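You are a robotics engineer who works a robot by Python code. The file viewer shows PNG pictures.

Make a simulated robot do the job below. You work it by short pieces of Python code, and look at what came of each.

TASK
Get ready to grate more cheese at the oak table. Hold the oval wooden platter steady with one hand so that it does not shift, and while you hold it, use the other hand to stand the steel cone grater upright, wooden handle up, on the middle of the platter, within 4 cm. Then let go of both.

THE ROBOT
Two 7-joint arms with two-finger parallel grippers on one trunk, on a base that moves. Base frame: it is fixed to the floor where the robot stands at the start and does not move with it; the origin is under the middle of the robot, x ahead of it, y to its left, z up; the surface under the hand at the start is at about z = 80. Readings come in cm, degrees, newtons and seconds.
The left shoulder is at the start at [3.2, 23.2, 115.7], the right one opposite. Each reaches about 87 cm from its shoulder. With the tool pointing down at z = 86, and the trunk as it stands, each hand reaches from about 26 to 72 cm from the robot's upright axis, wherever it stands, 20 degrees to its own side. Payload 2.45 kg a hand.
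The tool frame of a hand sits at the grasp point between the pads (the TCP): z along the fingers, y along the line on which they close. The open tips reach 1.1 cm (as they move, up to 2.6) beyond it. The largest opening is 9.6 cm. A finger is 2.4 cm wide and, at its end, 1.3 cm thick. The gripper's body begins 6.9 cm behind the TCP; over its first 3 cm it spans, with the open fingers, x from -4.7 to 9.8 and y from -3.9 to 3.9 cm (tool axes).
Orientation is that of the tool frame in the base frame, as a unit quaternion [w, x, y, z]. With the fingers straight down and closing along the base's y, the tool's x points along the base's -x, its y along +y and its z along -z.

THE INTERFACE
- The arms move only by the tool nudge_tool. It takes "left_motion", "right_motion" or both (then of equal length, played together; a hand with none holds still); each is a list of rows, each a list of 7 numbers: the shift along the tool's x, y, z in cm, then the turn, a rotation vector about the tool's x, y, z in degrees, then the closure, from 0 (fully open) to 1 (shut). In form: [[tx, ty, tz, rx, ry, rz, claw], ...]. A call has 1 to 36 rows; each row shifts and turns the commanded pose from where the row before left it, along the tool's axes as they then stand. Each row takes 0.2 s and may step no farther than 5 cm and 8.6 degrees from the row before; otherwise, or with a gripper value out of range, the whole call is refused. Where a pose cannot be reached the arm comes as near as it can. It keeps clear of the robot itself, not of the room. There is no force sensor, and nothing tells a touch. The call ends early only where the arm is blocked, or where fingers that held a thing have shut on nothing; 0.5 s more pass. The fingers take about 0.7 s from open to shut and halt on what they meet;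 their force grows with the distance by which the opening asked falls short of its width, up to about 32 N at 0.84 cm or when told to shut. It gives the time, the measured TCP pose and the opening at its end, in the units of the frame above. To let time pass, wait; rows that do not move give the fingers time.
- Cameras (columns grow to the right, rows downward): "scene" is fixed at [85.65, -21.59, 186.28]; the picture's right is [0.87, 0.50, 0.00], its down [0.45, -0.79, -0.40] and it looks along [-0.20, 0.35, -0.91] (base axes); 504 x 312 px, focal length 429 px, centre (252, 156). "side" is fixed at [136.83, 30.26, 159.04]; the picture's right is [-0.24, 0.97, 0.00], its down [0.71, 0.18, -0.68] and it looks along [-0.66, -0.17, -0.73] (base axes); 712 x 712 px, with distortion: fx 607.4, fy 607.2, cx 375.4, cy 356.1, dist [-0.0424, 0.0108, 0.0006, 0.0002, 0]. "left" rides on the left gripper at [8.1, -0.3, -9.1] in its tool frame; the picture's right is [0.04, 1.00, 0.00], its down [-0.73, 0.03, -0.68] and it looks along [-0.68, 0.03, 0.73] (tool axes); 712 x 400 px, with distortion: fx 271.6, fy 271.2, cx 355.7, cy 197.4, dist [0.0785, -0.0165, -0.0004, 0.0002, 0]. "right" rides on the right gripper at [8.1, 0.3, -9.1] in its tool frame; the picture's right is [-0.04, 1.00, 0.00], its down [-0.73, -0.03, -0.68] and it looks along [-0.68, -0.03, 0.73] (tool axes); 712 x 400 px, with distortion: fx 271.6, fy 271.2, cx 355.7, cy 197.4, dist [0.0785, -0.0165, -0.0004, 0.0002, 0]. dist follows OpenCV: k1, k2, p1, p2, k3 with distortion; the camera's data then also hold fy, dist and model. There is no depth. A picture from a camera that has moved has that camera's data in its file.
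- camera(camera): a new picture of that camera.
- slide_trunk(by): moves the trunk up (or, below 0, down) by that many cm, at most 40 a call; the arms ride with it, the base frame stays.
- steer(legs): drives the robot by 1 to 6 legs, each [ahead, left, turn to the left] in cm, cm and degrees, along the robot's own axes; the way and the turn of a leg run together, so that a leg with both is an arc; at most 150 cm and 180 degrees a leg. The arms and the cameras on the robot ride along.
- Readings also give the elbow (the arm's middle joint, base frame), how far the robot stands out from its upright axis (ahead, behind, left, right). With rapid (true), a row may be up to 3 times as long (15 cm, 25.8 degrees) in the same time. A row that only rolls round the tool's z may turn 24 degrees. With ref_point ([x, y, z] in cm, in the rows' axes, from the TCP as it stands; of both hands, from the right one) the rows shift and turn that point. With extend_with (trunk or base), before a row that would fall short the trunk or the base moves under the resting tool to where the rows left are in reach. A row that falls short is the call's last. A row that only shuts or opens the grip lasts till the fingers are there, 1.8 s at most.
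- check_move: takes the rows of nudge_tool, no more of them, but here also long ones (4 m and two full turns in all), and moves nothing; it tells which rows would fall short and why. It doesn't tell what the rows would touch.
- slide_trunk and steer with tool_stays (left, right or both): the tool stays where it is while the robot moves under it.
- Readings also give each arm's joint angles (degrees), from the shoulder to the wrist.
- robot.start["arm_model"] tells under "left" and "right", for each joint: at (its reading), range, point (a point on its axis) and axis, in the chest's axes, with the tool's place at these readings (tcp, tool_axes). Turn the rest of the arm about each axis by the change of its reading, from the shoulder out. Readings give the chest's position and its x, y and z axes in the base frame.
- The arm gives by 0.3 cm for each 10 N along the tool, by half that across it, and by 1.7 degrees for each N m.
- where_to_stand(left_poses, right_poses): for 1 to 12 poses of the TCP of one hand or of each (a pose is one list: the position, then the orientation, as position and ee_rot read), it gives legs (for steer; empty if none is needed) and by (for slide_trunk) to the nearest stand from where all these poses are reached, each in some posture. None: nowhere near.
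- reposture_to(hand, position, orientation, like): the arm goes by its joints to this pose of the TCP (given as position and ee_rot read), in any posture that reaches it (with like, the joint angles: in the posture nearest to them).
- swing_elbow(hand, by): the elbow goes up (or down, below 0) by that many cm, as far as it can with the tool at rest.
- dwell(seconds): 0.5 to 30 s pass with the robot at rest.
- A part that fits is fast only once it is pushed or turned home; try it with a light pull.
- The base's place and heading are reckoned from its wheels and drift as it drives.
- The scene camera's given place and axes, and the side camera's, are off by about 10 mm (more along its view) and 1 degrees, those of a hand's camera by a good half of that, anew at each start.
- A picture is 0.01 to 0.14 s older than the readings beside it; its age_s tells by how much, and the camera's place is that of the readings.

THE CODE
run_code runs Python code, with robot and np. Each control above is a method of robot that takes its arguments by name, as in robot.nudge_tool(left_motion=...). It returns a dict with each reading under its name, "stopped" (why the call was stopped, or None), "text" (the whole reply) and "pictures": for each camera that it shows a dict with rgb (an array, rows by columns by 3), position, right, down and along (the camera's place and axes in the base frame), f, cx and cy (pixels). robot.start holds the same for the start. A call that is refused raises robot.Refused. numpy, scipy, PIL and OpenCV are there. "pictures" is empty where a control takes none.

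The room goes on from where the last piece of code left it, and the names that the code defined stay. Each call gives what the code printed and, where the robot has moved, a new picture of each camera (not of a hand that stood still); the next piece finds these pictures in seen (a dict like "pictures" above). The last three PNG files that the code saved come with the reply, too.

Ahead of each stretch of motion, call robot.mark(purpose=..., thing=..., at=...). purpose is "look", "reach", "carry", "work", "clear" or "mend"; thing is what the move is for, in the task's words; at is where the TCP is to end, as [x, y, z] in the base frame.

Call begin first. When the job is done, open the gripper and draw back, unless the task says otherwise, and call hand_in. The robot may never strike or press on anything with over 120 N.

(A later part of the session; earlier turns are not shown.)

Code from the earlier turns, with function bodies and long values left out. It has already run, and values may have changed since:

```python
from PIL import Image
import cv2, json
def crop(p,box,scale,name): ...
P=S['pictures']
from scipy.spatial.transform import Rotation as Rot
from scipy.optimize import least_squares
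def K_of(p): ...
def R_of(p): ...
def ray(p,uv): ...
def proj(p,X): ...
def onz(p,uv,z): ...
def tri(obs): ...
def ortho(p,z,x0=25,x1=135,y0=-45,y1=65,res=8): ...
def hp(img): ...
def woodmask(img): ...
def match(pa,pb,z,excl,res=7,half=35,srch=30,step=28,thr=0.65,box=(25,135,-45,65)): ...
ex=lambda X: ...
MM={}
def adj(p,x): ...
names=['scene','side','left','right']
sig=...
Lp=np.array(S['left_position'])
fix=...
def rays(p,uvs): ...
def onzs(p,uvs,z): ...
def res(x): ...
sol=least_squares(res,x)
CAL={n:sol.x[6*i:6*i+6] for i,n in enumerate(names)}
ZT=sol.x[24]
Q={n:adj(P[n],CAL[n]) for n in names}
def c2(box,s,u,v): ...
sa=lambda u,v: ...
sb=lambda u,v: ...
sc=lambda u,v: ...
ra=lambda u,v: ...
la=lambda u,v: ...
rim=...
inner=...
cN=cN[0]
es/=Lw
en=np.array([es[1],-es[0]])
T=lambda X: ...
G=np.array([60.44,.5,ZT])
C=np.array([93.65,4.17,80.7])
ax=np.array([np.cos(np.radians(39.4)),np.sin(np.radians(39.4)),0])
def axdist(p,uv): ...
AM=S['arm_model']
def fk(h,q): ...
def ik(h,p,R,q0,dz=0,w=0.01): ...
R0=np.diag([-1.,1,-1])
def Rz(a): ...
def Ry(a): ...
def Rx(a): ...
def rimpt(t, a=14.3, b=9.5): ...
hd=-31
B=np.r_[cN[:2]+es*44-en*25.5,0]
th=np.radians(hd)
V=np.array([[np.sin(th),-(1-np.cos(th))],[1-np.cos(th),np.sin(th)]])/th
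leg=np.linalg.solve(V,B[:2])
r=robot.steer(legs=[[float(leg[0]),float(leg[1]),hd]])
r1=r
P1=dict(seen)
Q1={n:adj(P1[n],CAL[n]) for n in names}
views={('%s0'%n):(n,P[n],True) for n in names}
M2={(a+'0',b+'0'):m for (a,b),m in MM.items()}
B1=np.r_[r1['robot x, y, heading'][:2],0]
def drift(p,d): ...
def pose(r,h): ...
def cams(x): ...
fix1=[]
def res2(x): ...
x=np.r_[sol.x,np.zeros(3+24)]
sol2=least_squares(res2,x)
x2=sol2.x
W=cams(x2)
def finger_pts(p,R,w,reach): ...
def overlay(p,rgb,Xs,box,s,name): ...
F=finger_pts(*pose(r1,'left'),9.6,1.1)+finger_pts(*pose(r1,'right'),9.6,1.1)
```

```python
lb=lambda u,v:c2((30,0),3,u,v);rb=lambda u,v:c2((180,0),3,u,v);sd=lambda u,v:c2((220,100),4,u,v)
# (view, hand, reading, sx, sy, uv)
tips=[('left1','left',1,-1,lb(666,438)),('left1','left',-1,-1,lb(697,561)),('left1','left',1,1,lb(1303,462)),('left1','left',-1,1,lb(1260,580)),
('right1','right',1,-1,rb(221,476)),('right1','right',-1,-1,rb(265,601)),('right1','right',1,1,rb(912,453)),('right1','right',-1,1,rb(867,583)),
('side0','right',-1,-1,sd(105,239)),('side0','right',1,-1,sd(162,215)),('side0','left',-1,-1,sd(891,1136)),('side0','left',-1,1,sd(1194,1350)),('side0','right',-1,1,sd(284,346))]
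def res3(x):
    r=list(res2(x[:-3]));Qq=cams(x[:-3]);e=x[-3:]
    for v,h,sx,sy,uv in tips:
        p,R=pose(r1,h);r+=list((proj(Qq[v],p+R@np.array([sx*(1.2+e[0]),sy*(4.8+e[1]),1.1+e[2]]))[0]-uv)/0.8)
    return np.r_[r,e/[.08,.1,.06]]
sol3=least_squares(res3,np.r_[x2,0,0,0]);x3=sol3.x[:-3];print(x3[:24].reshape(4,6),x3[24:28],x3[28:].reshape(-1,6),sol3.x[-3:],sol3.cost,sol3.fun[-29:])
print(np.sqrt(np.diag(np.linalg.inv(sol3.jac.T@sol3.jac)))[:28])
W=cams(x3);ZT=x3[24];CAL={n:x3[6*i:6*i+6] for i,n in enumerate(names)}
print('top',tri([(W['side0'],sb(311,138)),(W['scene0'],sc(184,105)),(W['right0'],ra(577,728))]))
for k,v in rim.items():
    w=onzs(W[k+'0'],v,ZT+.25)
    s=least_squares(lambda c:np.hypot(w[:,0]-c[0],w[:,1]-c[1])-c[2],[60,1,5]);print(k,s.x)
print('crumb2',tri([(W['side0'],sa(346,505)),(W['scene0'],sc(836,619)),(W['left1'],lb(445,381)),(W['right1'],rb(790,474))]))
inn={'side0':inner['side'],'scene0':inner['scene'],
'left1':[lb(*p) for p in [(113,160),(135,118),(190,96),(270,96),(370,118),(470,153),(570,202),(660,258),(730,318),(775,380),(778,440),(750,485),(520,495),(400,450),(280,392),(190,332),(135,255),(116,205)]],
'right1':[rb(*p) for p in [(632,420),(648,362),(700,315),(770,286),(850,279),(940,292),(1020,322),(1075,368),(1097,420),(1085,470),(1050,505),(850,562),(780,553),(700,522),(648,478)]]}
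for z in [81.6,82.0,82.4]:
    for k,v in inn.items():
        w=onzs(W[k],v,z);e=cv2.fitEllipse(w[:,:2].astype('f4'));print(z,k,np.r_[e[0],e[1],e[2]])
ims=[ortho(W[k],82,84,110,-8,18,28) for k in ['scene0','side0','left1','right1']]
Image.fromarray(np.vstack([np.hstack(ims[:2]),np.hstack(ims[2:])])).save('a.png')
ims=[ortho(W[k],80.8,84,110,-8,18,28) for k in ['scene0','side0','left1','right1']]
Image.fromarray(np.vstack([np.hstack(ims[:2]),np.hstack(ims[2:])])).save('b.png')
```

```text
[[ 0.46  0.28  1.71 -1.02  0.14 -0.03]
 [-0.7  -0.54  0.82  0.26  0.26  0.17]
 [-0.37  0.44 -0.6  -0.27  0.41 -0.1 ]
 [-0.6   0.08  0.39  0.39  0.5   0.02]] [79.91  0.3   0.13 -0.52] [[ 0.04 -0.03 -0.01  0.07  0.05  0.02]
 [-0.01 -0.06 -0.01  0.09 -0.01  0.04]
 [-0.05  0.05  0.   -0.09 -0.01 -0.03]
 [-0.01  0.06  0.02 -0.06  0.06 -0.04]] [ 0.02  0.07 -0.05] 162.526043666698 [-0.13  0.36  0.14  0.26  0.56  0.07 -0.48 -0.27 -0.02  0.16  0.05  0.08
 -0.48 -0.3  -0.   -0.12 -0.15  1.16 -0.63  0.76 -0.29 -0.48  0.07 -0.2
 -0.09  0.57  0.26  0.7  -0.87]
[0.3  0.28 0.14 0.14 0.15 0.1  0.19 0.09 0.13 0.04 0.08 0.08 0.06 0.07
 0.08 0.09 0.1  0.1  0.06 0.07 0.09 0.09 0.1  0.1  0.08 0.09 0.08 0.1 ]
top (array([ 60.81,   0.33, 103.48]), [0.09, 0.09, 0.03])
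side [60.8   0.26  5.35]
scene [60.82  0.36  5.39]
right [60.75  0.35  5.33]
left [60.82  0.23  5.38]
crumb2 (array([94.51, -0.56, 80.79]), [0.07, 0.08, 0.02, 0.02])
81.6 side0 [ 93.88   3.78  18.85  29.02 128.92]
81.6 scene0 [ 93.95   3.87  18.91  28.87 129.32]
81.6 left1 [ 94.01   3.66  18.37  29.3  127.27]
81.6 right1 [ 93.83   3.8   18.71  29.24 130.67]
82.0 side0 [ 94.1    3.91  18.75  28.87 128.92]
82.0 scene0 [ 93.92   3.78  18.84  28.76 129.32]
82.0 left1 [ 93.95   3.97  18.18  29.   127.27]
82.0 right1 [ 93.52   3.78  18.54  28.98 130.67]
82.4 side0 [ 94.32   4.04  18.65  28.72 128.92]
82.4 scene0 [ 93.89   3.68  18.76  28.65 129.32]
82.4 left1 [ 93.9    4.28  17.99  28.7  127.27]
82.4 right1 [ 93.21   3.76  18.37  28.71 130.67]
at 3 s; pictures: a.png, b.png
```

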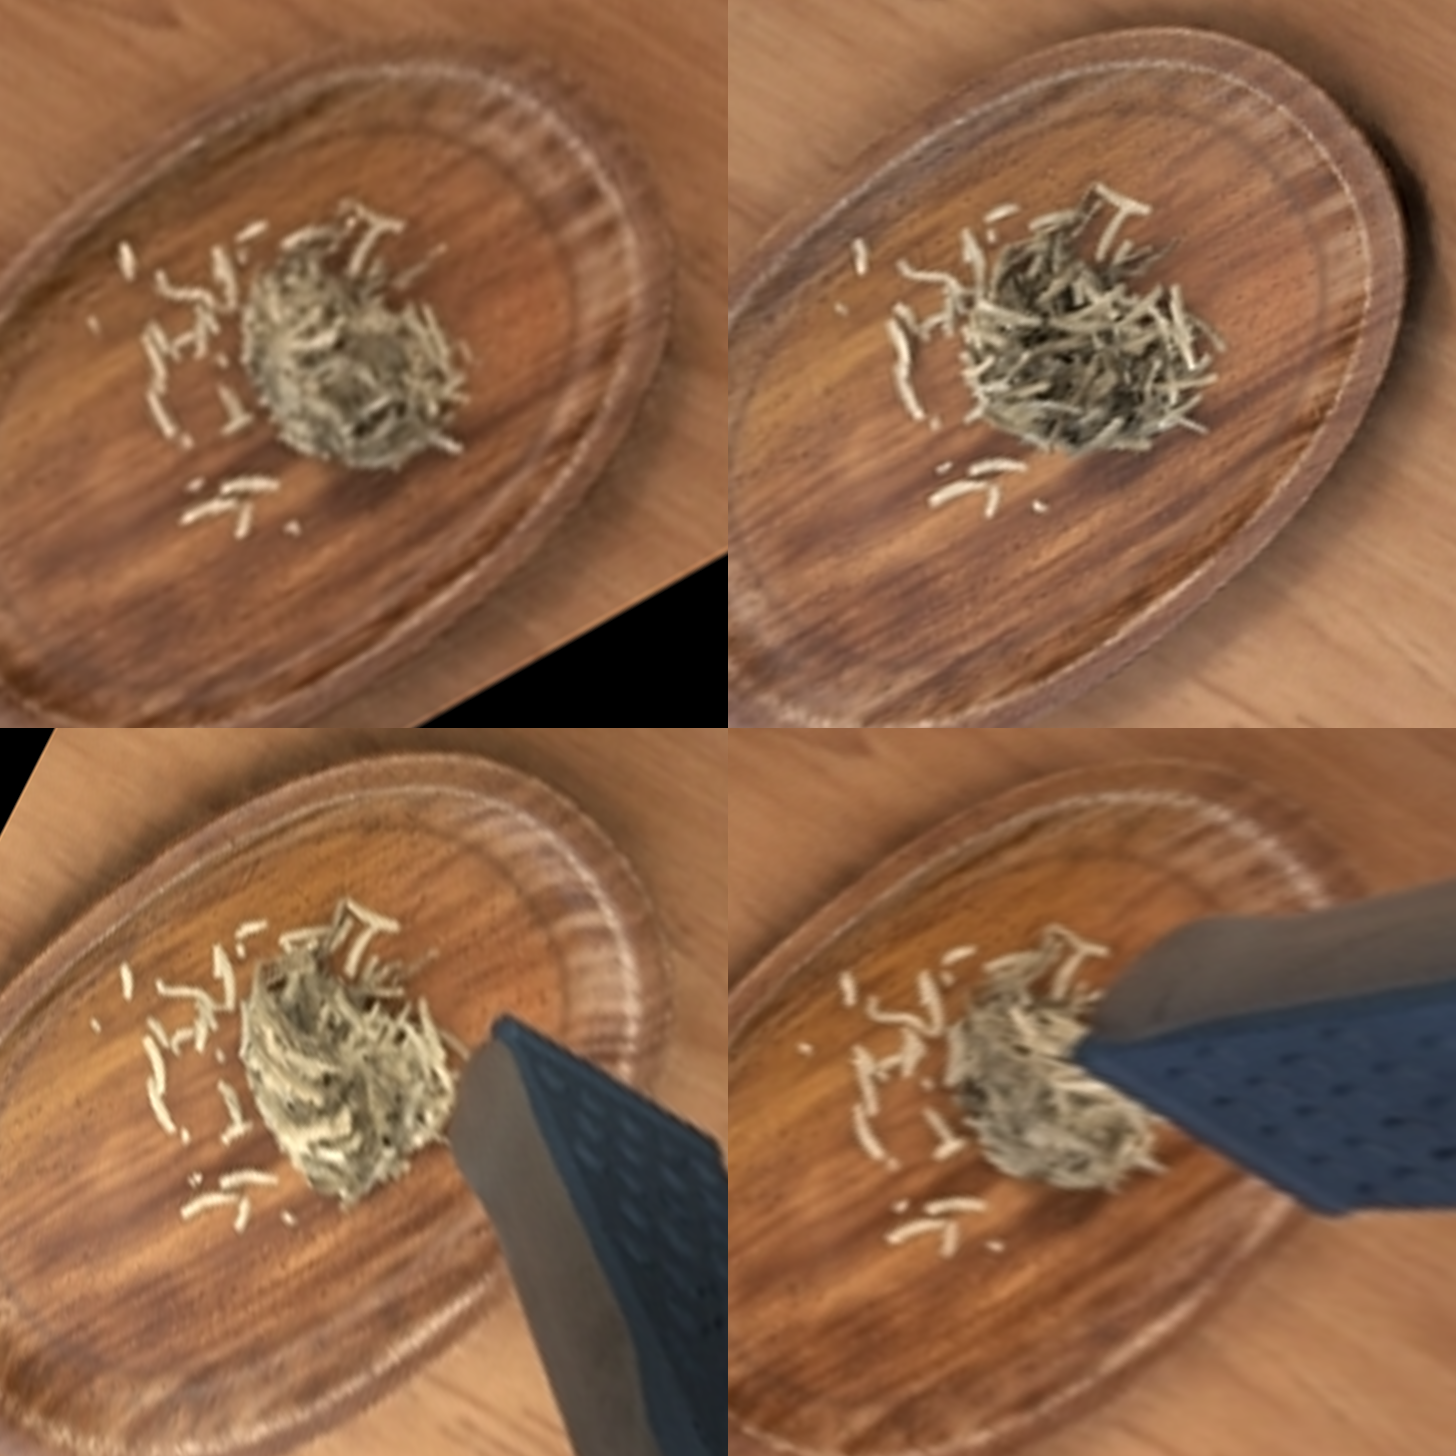

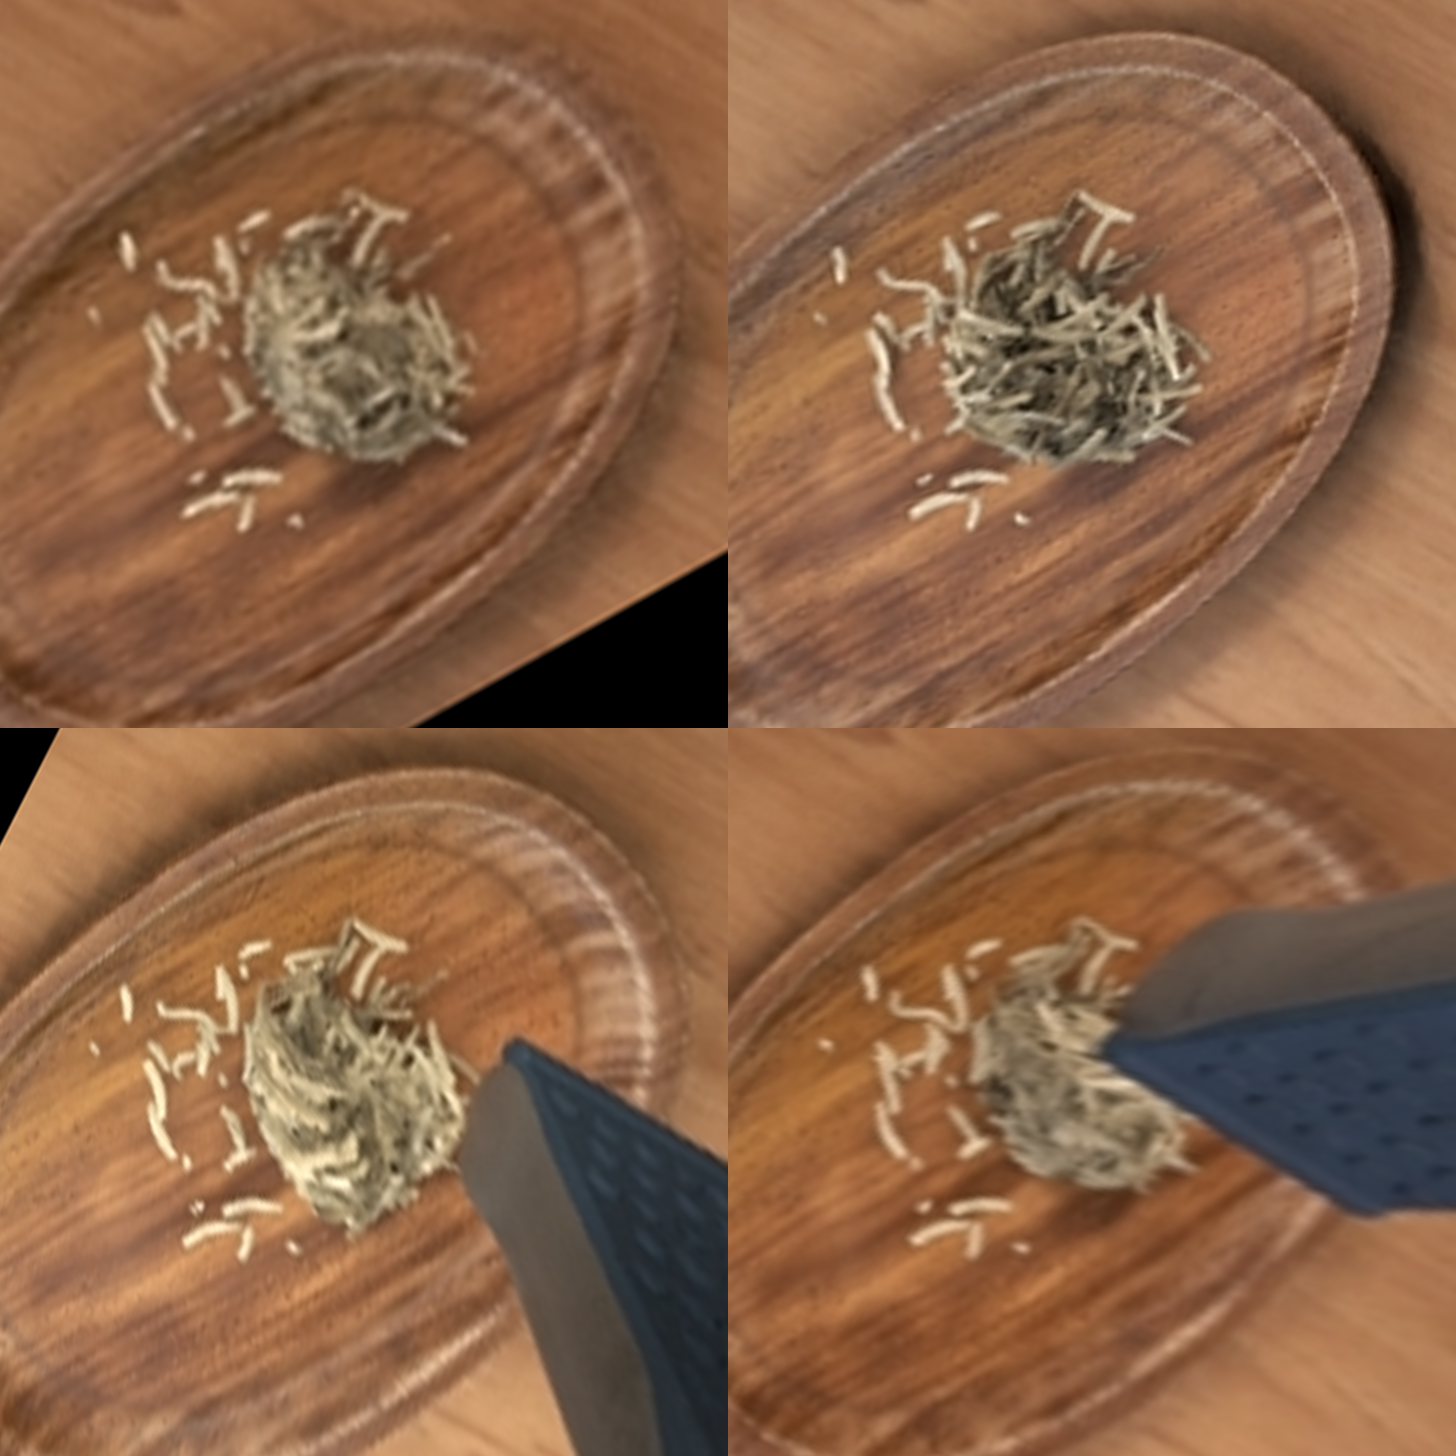

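```python
from scipy.spatial.transform import Slerp
from math import comb
G=np.array([60.8,.3,ZT]);C=np.array([93.93,3.8,80.65]);TG=np.array([96.15,5.45,80.65])
def bez(ps,t):
    n=len(ps)-1;return sum(comb(n,i)*t**i*(1-t)**(n-i)*np.array(p,float) for i,p in enumerate(ps))
def path(ps,Ra,Rb,n,ease=True):
    sl=Slerp([0,1],Rot.from_matrix([Ra,Rb]));out=[]
    for i in range(1,n+1):
        t=i/n
        if ease: t=t*t*(3-2*t)
        out.append((bez(ps,t),sl(t).as_matrix()))
    return out
def rows(p,R,poses,claw):
    out=[];cl=np.broadcast_to(claw,len(poses))
    for (p2,R2),c in zip(poses,cl):
        out.append([float(v) for v in np.r_[R.T@(p2-p),Rot.from_matrix(R.T@R2).as_rotvec(degrees=True),c]]);p,R=p2,R2
    return out
def stat(rw):
    a=np.array(rw);return len(a),np.linalg.norm(a[:,:3],axis=1).max().round(2),np.linalg.norm(a[:,3:6],axis=1).max().round(2)
fl=lambda v:[round(float(a),2) for a in v]
RL=Rz(52-90)@Ry(-17)@R0
PLg=np.array([103.35,14.15,81.0])-RL@np.array([1.2,0,2.55]);print(PLg)
pl,Rl=pose(r1,'left');pre=PLg+[0,0,4]
rowsL=rows(pl,Rl,path([pl,pre+[-1,2,11],pre],Rl,RL,13),np.minimum(np.linspace(.06,.7,13),.52));print(stat(rowsL))
print(robot.check_move(left_motion=rowsL+rows(pre,RL,[(PLg,RL)],.52))['text'])
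RR=Rz(0)@Ry(-22)@R0;PRg=G+[0,0,20.6];pr,Rr=pose(r1,'right')
RR2=Rz(-8)@Ry(-22)@R0
pp=path([pr,PRg+[0,0,9],PRg],Rr,RR,10)+path([PRg,PRg+[0,0,11],TG+[-10,0,30],TG+[0,0,26.6]],RR,RR2,14)+[(TG+[0,0,20.6],RR2)]
print(robot.check_move(right_motion=rows(pr,Rr,pp,0))['text'])
CP=np.array(r1['chest position']);CA=np.array(r1['chest axes']).T
q=np.array(r1['right_joint angles'])
for i in [5,9,12,16,23,24]:
    q,e,el=ik('right',*pp[i],q);print(i,pp[i][0],q.round(),round(e,2))
print(ik('left',PLg,RL,np.array(r1['left_joint angles'])))
```

```text
[103.67  13.9   83.79]
(13, np.float64(3.62), np.float64(2.13))
every row is in reach
every row is in reach
5 [ 61.52   0.   106.62] [  93.   47.  -68.  132.  -87.   99. -116.] 0.01
9 [ 60.8    0.3  100.51] [  85.   54.  -72.  141. -102.   88. -126.] 0.01
12 [ 61.79   0.5  103.92] [  89.   51.  -69.  138.  -97.   91. -125.] 0.0
16 [ 74.73   2.88 109.28] [  96.   30.  -71.  111.  -98.   94. -128.] 0.01
23 [ 96.15   5.45 107.25] [  99.   -4.  -78.   51. -104.   84. -149.] 0.05
24 [ 96.15   5.45 101.25] [  94.   -2.  -80.   54. -107.   79. -147.] 0.0
(array([  76.39,   28.16,  -79.87,   65.7 , -113.57,   71.22, -148.12]), np.float64(0.017907263090950316), array([ 84.39,  45.78, 106.64]))
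at 3 s; pictures: scene, side
```

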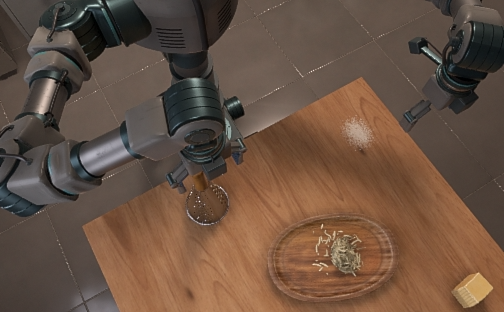

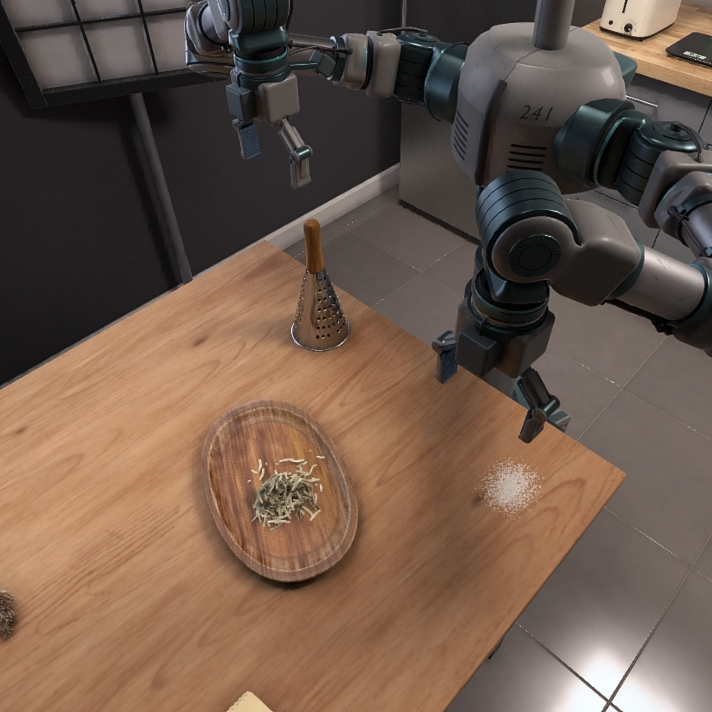

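```python
pre=PLg+[0,0,3]
rowsL=rows(pl,Rl,path([pl,pre+[-1,2,11],pre],Rl,RL,13),np.minimum(np.linspace(.06,.7,13),.52))
robot.mark(purpose='reach',thing='oval wooden platter',at=fl(PLg))
r2=robot.nudge_tool(left_motion=rowsL);print(r2['text'])
```

```text
clock: 6.4
left_position: [103.36, 13.73, 86.88]
left_ee_rot: [0.14, 0.321, 0.935, -0.05]
left_width: 4.59
left_joint angles: [82.8, 30.9, -86.3, 70.0, -107.6, 70.8, -145.5]
left_elbow: [84.9, 46.51, 109.88]
right_position: [66.47, -2.25, 116.76]
right_ee_rot: [-0.001, 0.269, 0.963, 0.0]
right_width: 9.58
right_joint angles: [106.2, 32.8, -68.3, 101.5, -72.3, 115.2, -105.3]
right_elbow: [43.26, -19.15, 123.3]
left joints allow a turn about the tool's z of: [20.0, -340.0]
trunk travel left (down, up): [-32.4, 24.2]
robot x, y, heading: [36.21, 31.31, -31.4]
stands out: [69.0, 29.8, 45.4, 46.9]
chest position: [37.48, 30.59, 115.61]
chest axes: [[0.853, -0.5182, -0.062], [0.5192, 0.8546, -0.0002], [0.0531, -0.032, 0.9981]]
at 6 s; pictures: scene, left, side
```

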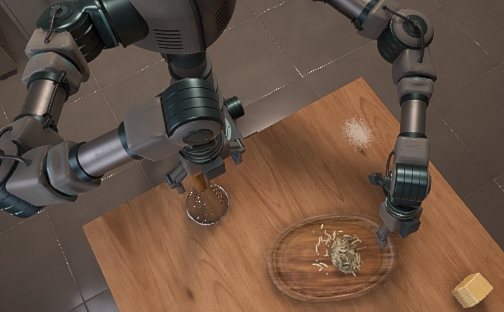

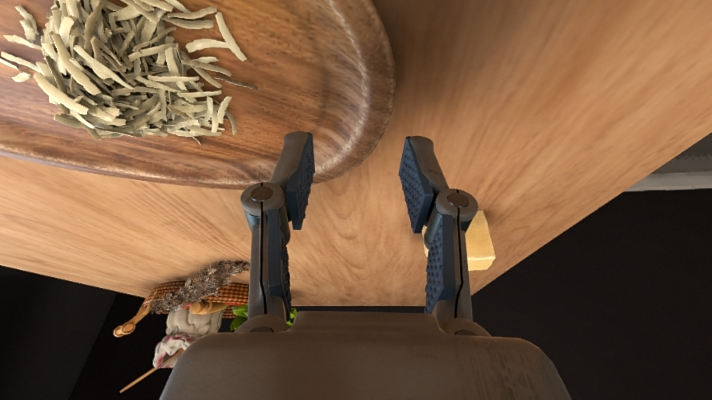

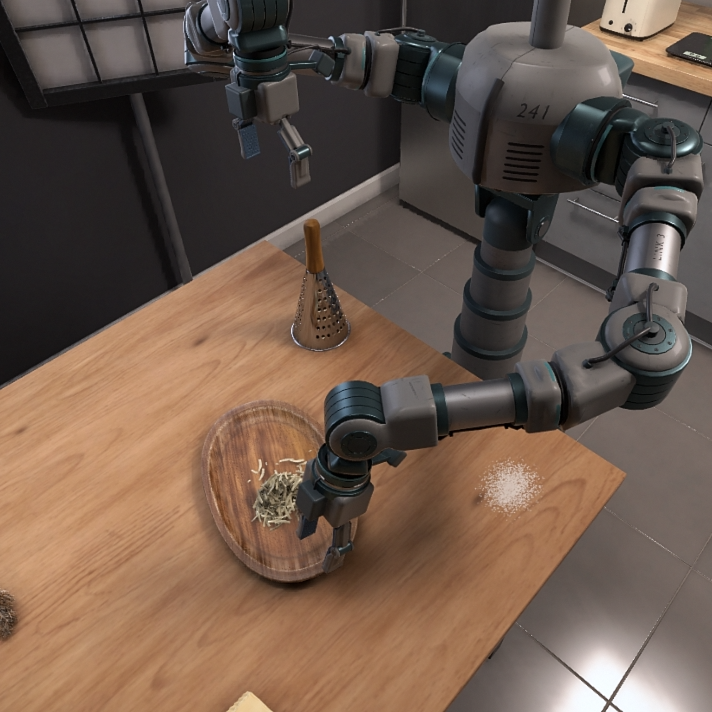

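```python
P2=dict(seen);L2=adj(P2['left'],CAL['left']);pl,Rl=pose(r2,'left')
print(Rl.T@(P2['left']['position']-pl),Rot.from_matrix(RL.T@Rl).as_rotvec(degrees=True))
m=match(W['left1'],L2,ZT,ex,srch=16,step=14,thr=.55,box=(85,150,-25,50))
for k in m[:20]: print(k[2],k[3]-k[2],round(k[4],2))
nrm=Rz(52)@np.array([1.,0,0]);tan=Rz(52-90)@np.array([1.,0,0]);P0=np.array([103.35,14.15,0])
def local(p,z,res=60,h=6):
    a=np.arange(-h,h,1/res);A,Bb=np.meshgrid(a,a)
    X=P0+A.reshape(-1,1)*nrm+Bb.reshape(-1,1)*tan+[0,0,z]
    uv=proj(p,X).astype('f4').reshape(len(a),len(a),2)
    im=cv2.remap(p['rgb'],uv[...,0],uv[...,1],cv2.INTER_CUBIC)
    for i in range(-h,h+1): cv2.circle(im,((i+h)*res,h*res),2 if i else 4,(0,255,0),-1)
    return im
Image.fromarray(np.vstack([np.hstack([local(p,z,45) for p in (L2,W['side0'],W['left1'])]) for z in (81.7,80.7)])).save('a.png')
overlay(L2,L2['rgb'],finger_pts(pl,Rl,4.6,2.45),(220,0,460,200),5,'b.png')
```

```text
[ 8.2  -0.2  -9.21] [ 0.18 -0.1  -0.13]
[116.29  22.71  79.91] [ 1.07 -0.58  0.  ] 0.58
[118.29  22.71  79.91] [ 0.6  -0.31  0.  ] 0.73
[124.29  -1.29  79.91] [ 0.11 -0.17  0.  ] 0.97
[126.29  -1.29  79.91] [ 0.12 -0.17  0.  ] 0.97
[128.29  -1.29  79.91] [ 0.14 -0.16  0.  ] 0.96
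[124.29  -3.29  79.91] [ 0.25 -0.2   0.  ] 0.85
[126.29  -3.29  79.91] [ 0.11 -0.18  0.  ] 0.98
[128.29  -3.29  79.91] [ 0.14 -0.18  0.  ] 0.98
[130.29  -3.29  79.91] [ 0.16 -0.17  0.  ] 0.97
[132.29  -3.29  79.91] [ 0.18 -0.16  0.  ] 0.97
[134.29  -3.29  79.91] [ 0.22 -0.2   0.  ] 0.89
[126.29  -5.29  79.91] [ 0.17 -0.19  0.  ] 0.92
[128.29  -5.29  79.91] [ 0.13 -0.19  0.  ] 0.97
[130.29  -5.29  79.91] [ 0.15 -0.18  0.  ] 0.97
[132.29  -5.29  79.91] [ 0.17 -0.17  0.  ] 0.98
[134.29  -5.29  79.91] [ 0.2  -0.17  0.  ] 0.97
[136.29  -5.29  79.91] [ 0.21 -0.17  0.  ] 0.97
[138.29  -5.29  79.91] [ 0.24 -0.19  0.  ] 0.9
[128.29  -7.29  79.91] [ 0.27 -0.25  0.  ] 0.88
[130.29  -7.29  79.91] [ 0.12 -0.19  0.  ] 0.97
at 6 s; pictures: a.png, b.png
```

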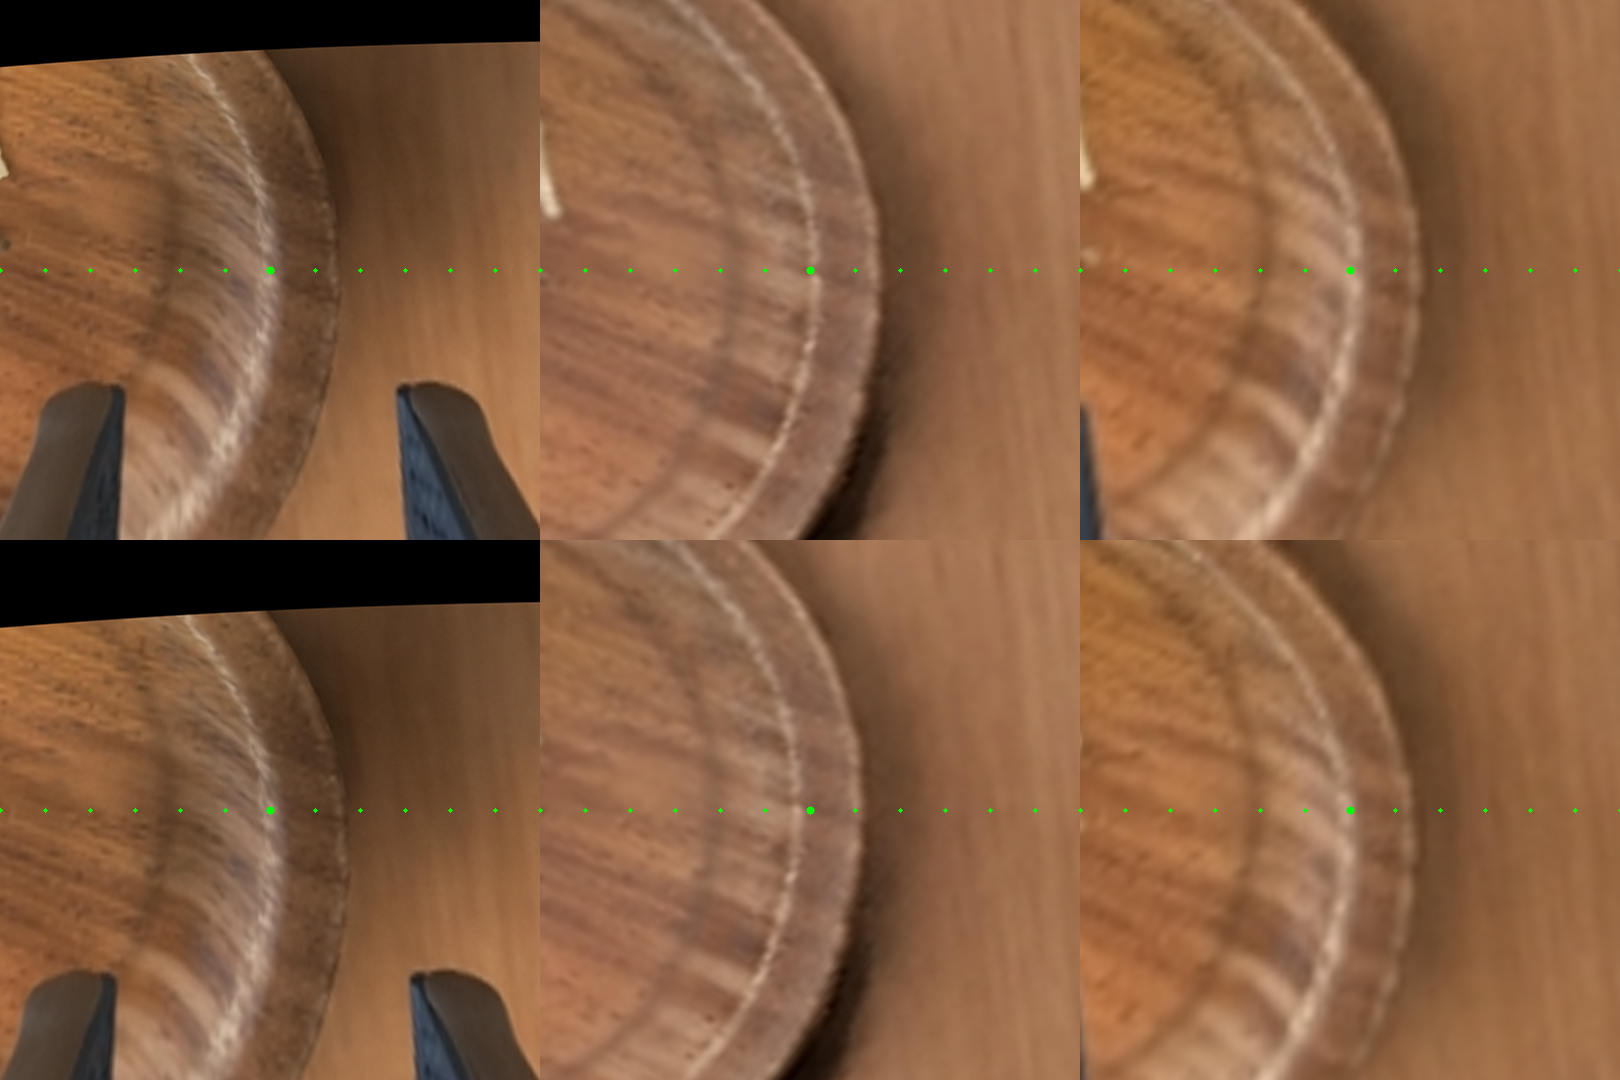

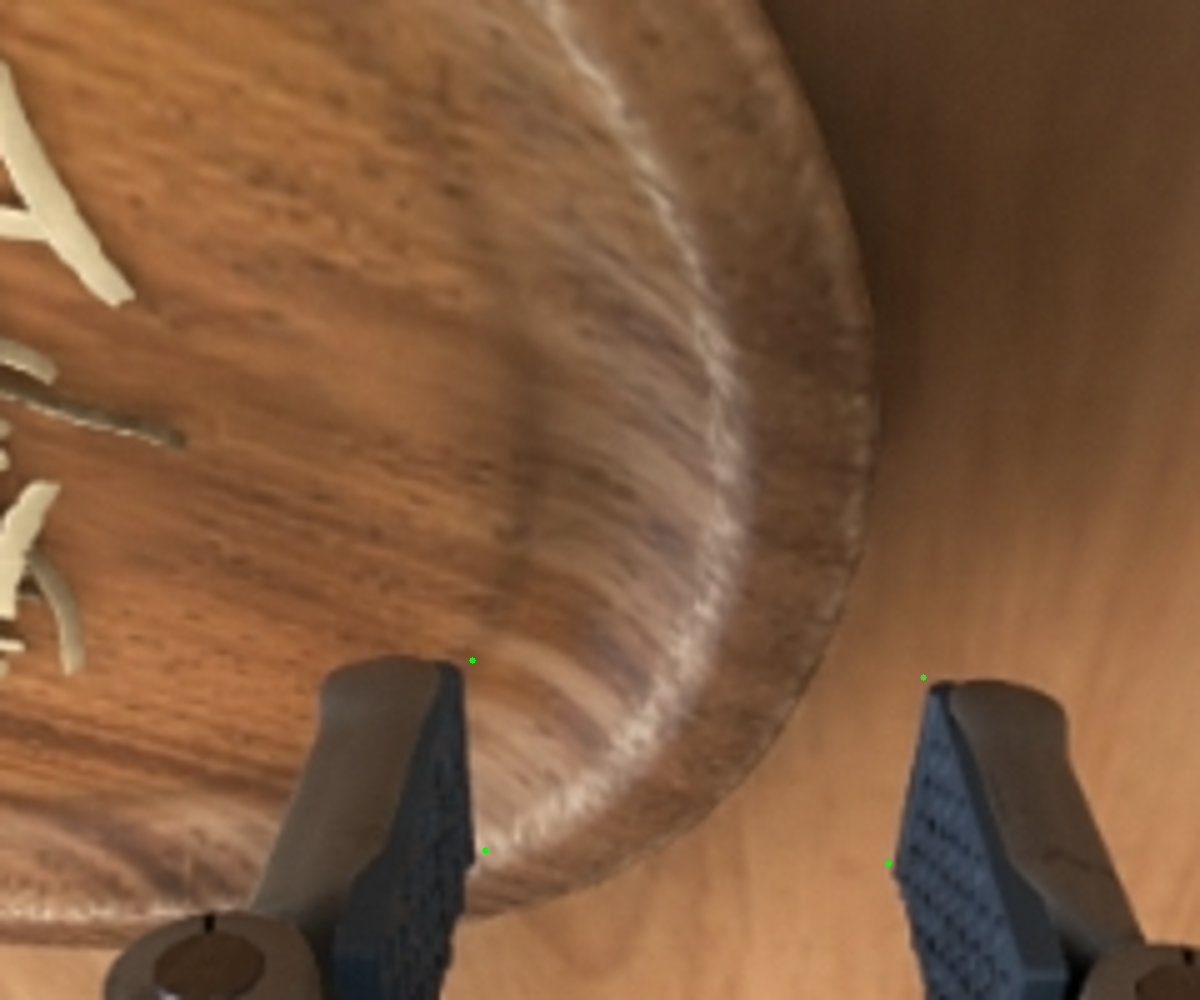

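```python
PLg=P0+0.22*nrm+[0,0,80.93]-RL@np.array([1.2,0,2.52]);print(PLg)
robot.mark(purpose='reach',thing='oval wooden platter',at=fl(PLg))
pl_est=P2['left']['position']-Rl@np.array([8.1,-.3,-9.1]);pl=(pl+pl_est)/2;print(pl)
ps=path([pl,PLg+[0,0,1],PLg],Rl,RL,4)+[(PLg,RL)]*4
r3=robot.nudge_tool(left_motion=rows(pl,Rl,ps,[.52,.52,.54,.58,.66,.74,.8,.8]));print(r3['text'])
```

```text
[103.81  14.07  83.69]
[103.34  13.81  86.92]
clock: 9.0
left_position: [103.87, 14.19, 83.97]
left_ee_rot: [0.141, 0.321, 0.935, -0.046]
left_width: 2.04
left_joint angles: [80.4, 30.0, -87.1, 67.0, -108.7, 67.8, -146.7]
left_elbow: [84.32, 46.3, 108.85]
right_position: [66.48, -2.21, 116.76]
right_ee_rot: [-0.001, 0.269, 0.963, 0.0]
right_width: 9.58
right_joint angles: [106.2, 32.8, -68.4, 101.4, -72.3, 115.2, -105.3]
right_elbow: [43.26, -19.15, 123.3]
left joints allow a turn about the tool's z of: [20.0, -340.0]
trunk travel left (down, up): [-32.4, 24.2]
robot x, y, heading: [36.21, 31.31, -31.4]
stands out: [69.3, 29.8, 44.8, 46.9]
chest position: [37.48, 30.64, 115.61]
chest axes: [[0.853, -0.5182, -0.0617], [0.5192, 0.8547, -0.0006], [0.0531, -0.0316, 0.9981]]
at 9 s; pictures: scene, left, side
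```

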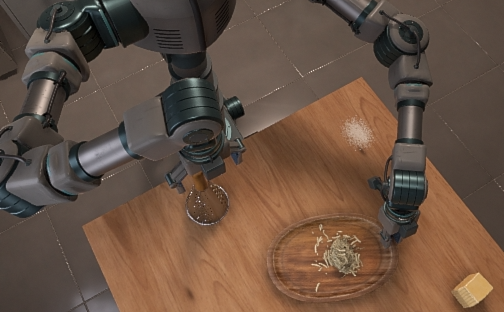

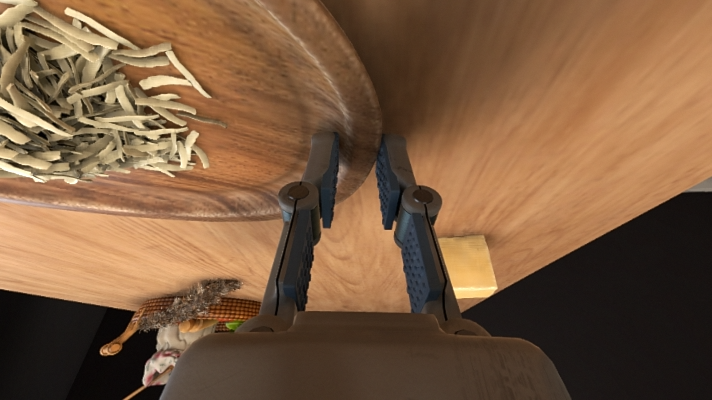

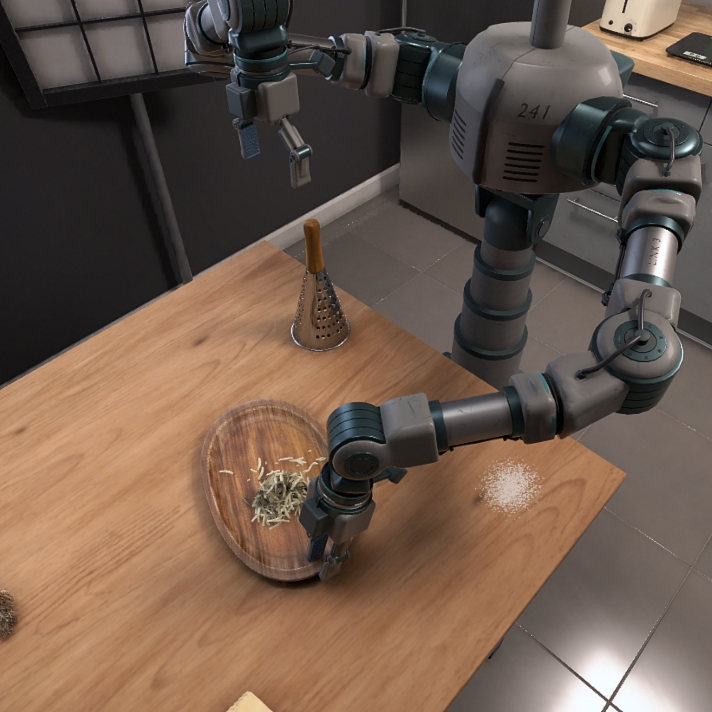

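```python
P3=dict(seen)
def wv(n,p): return dict(W[n+'0'],rgb=p[n]['rgb'])
ims=[ortho(wv(n,p),81,76,112,-12,20,21) for n in ['scene','side'] for p in (P2,P3)]
Image.fromarray(np.vstack([np.hstack(ims[:2]),np.hstack(ims[2:])])).save('a.png')
crop(P3['left'],(0,0,460,260),3,'b.png')
def shift(a,b,box):
    x0,y0,x1,y1=box
    g=lambda im:cv2.cvtColor(im,cv2.COLOR_RGB2GRAY).astype('f4')
    h=lambda im:g(im)-cv2.GaussianBlur(g(im),(0,0),3)
    w=np.array([[1,0,x0],[0,1,y0]],'f4')
    cc,w=cv2.findTransformECC(h(a)[y0:y1,x0:x1].copy(),h(b),w,cv2.MOTION_TRANSLATION,(3,100,1e-6),None,3)
    return (w[:,2]-[x0,y0]).round(2),round(cc,2)
def plat(Pn):
    for n,box in [('side',(215,395,310,440)),('side',(198,440,218,520)),('side',(230,548,295,590)),('scene',(262,235,300,295)),('scene',(330,283,375,305))]:
        try: print(n,box,shift(P1[n]['rgb'],Pn[n]['rgb'],box))
        except Exception as e: print(n,box,'no match')
plat(P3)
```

```text
side (215, 395, 310, 440) (array([-0.27, -0.76]), 0.98)
side (198, 440, 218, 520) (array([-0.46, -0.74]), 0.97)
side (230, 548, 295, 590) (array([-0.79, -1.1 ]), 0.97)
scene (262, 235, 300, 295) (array([-0.69,  0.09]), 0.98)
scene (330, 283, 375, 305) (array([-0.64,  0.29]), 0.98)
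at 9 s; pictures: a.png, b.png
```

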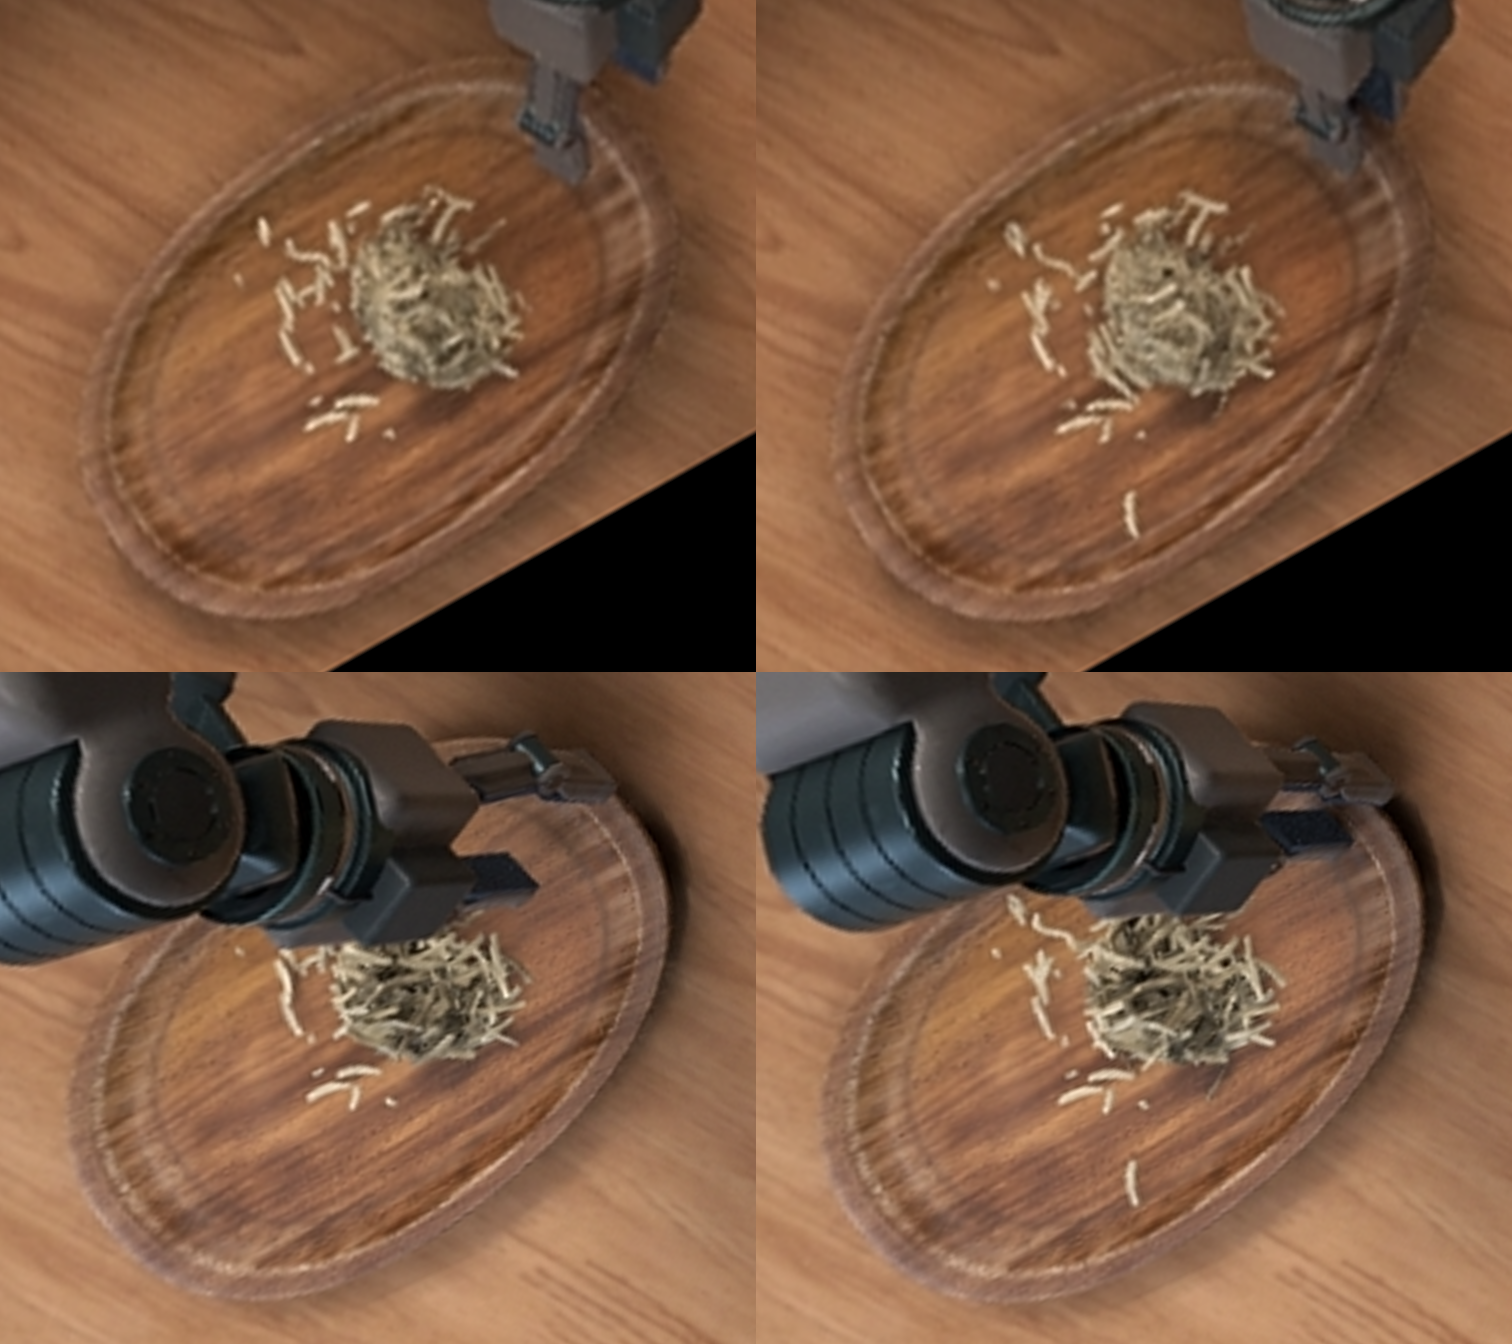

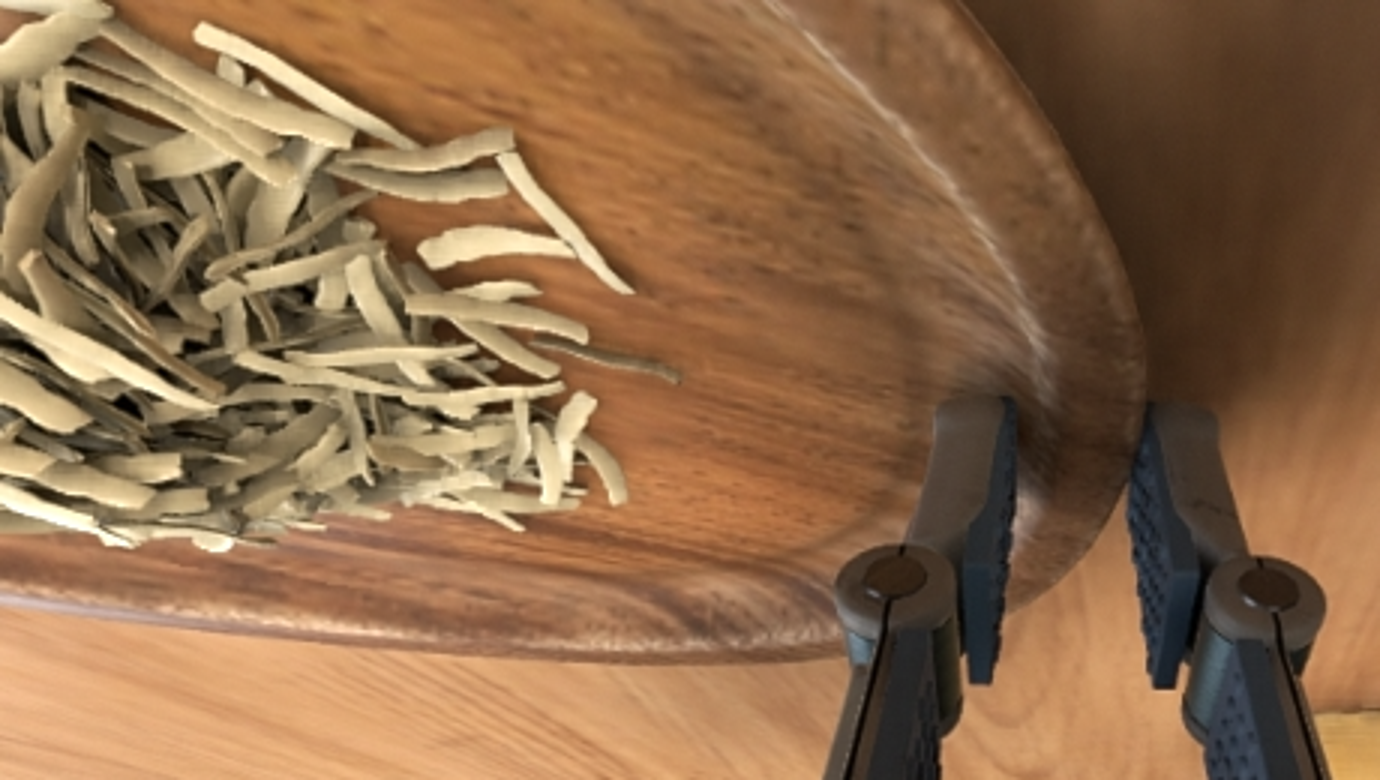

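```python
pr,Rr=pose(r3,'right');PRg=G+[0,0,20.8]
ps=path([pr,PRg+[-1,0,9],PRg],Rr,RR,10)
rw=rows(pr,Rr,ps,np.minimum(np.linspace(.05,.5,10),.36));print(stat(rw))
robot.mark(purpose='reach',thing='steel cone grater',at=fl(PRg))
r4=robot.nudge_tool(right_motion=rw);print(PRg,r4['text'])
```

```text
(10, np.float64(2.58), np.float64(5.64))
[ 60.8    0.3  100.71] clock: 12.7
left_position: [103.92, 14.18, 83.97]
left_ee_rot: [0.141, 0.322, 0.935, -0.046]
left_width: 2.0
left_joint angles: [80.7, 30.0, -87.0, 67.2, -108.6, 68.1, -146.7]
left_elbow: [84.57, 46.27, 108.81]
right_position: [60.6, 0.34, 100.89]
right_ee_rot: [0.189, 0.001, 0.982, -0.001]
right_width: 6.23
right_joint angles: [95.8, 53.7, -81.2, 141.0, -99.0, 83.6, -123.3]
right_elbow: [32.81, -23.89, 116.83]
right joints allow a turn about the tool's z of: [300.0, -50.0]
trunk travel left (down, up): [-32.4, 24.2]
robot x, y, heading: [36.2, 31.31, -31.4]
stands out: [69.2, 29.8, 44.8, 56.0]
chest position: [37.56, 30.55, 115.27]
chest axes: [[0.8529, -0.5182, -0.0629], [0.5192, 0.8546, -0.0001], [0.0538, -0.0326, 0.998]]
at 13 s; pictures: scene, right, side
```

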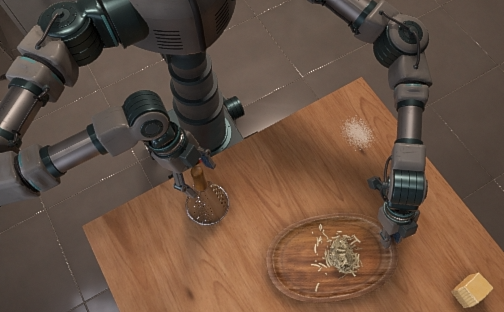

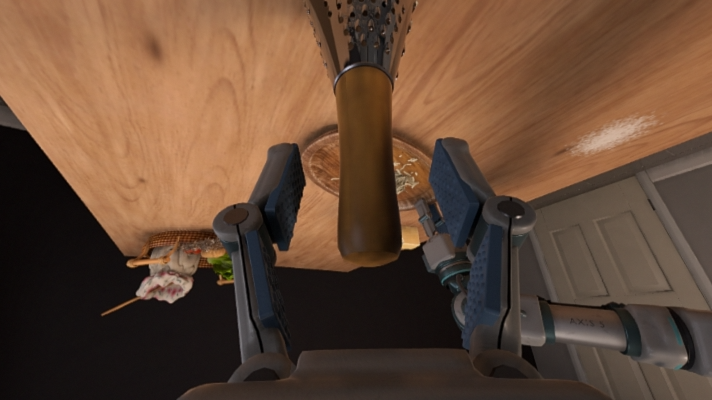

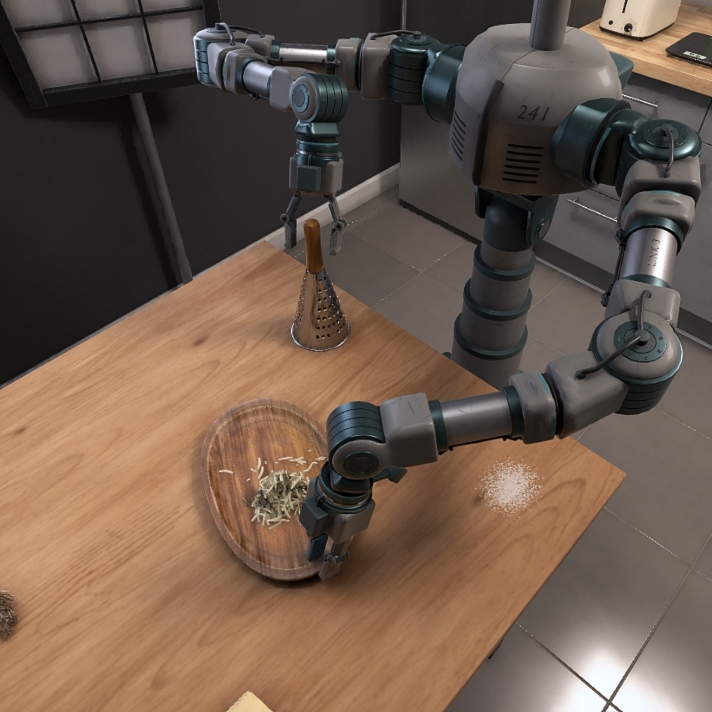

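```python
P4=dict(seen);plat(P4)
c=robot.camera(camera='left');print(c['text']);L4=c['pictures']['left']
a=np.hstack([P3['left']['rgb'][90:260,270:450],L4['rgb'][90:260,270:450]])
Image.fromarray(a).resize((a.shape[1]*4,a.shape[0]*4),Image.BICUBIC).save('a.png')
a=np.hstack([p['side']['rgb'][390:600,185:385] for p in (P1,P3,P4)])
Image.fromarray(a).resize((a.shape[1]*3,a.shape[0]*3),Image.BICUBIC).save('b.png')
print(shift(P3['left']['rgb'],L4['rgb'],(300,40,385,120)),shift(P3['left']['rgb'],L4['rgb'],(20,195,260,222)))
```

```text
side (215, 395, 310, 440) (array([-0.48, -1.08]), 0.97)
side (198, 440, 218, 520) (array([-0.58, -1.11]), 0.97)
side (230, 548, 295, 590) (array([-0.9 , -1.65]), 0.97)
scene (262, 235, 300, 295) (array([-1.02,  0.22]), 0.97)
scene (330, 283, 375, 305) (array([-0.89,  0.3 ]), 0.97)
taken
(array([-0.37, -0.15]), 0.99) (array([0.15, 0.21]), 0.99)
at 13 s; pictures: a.png, b.png
```

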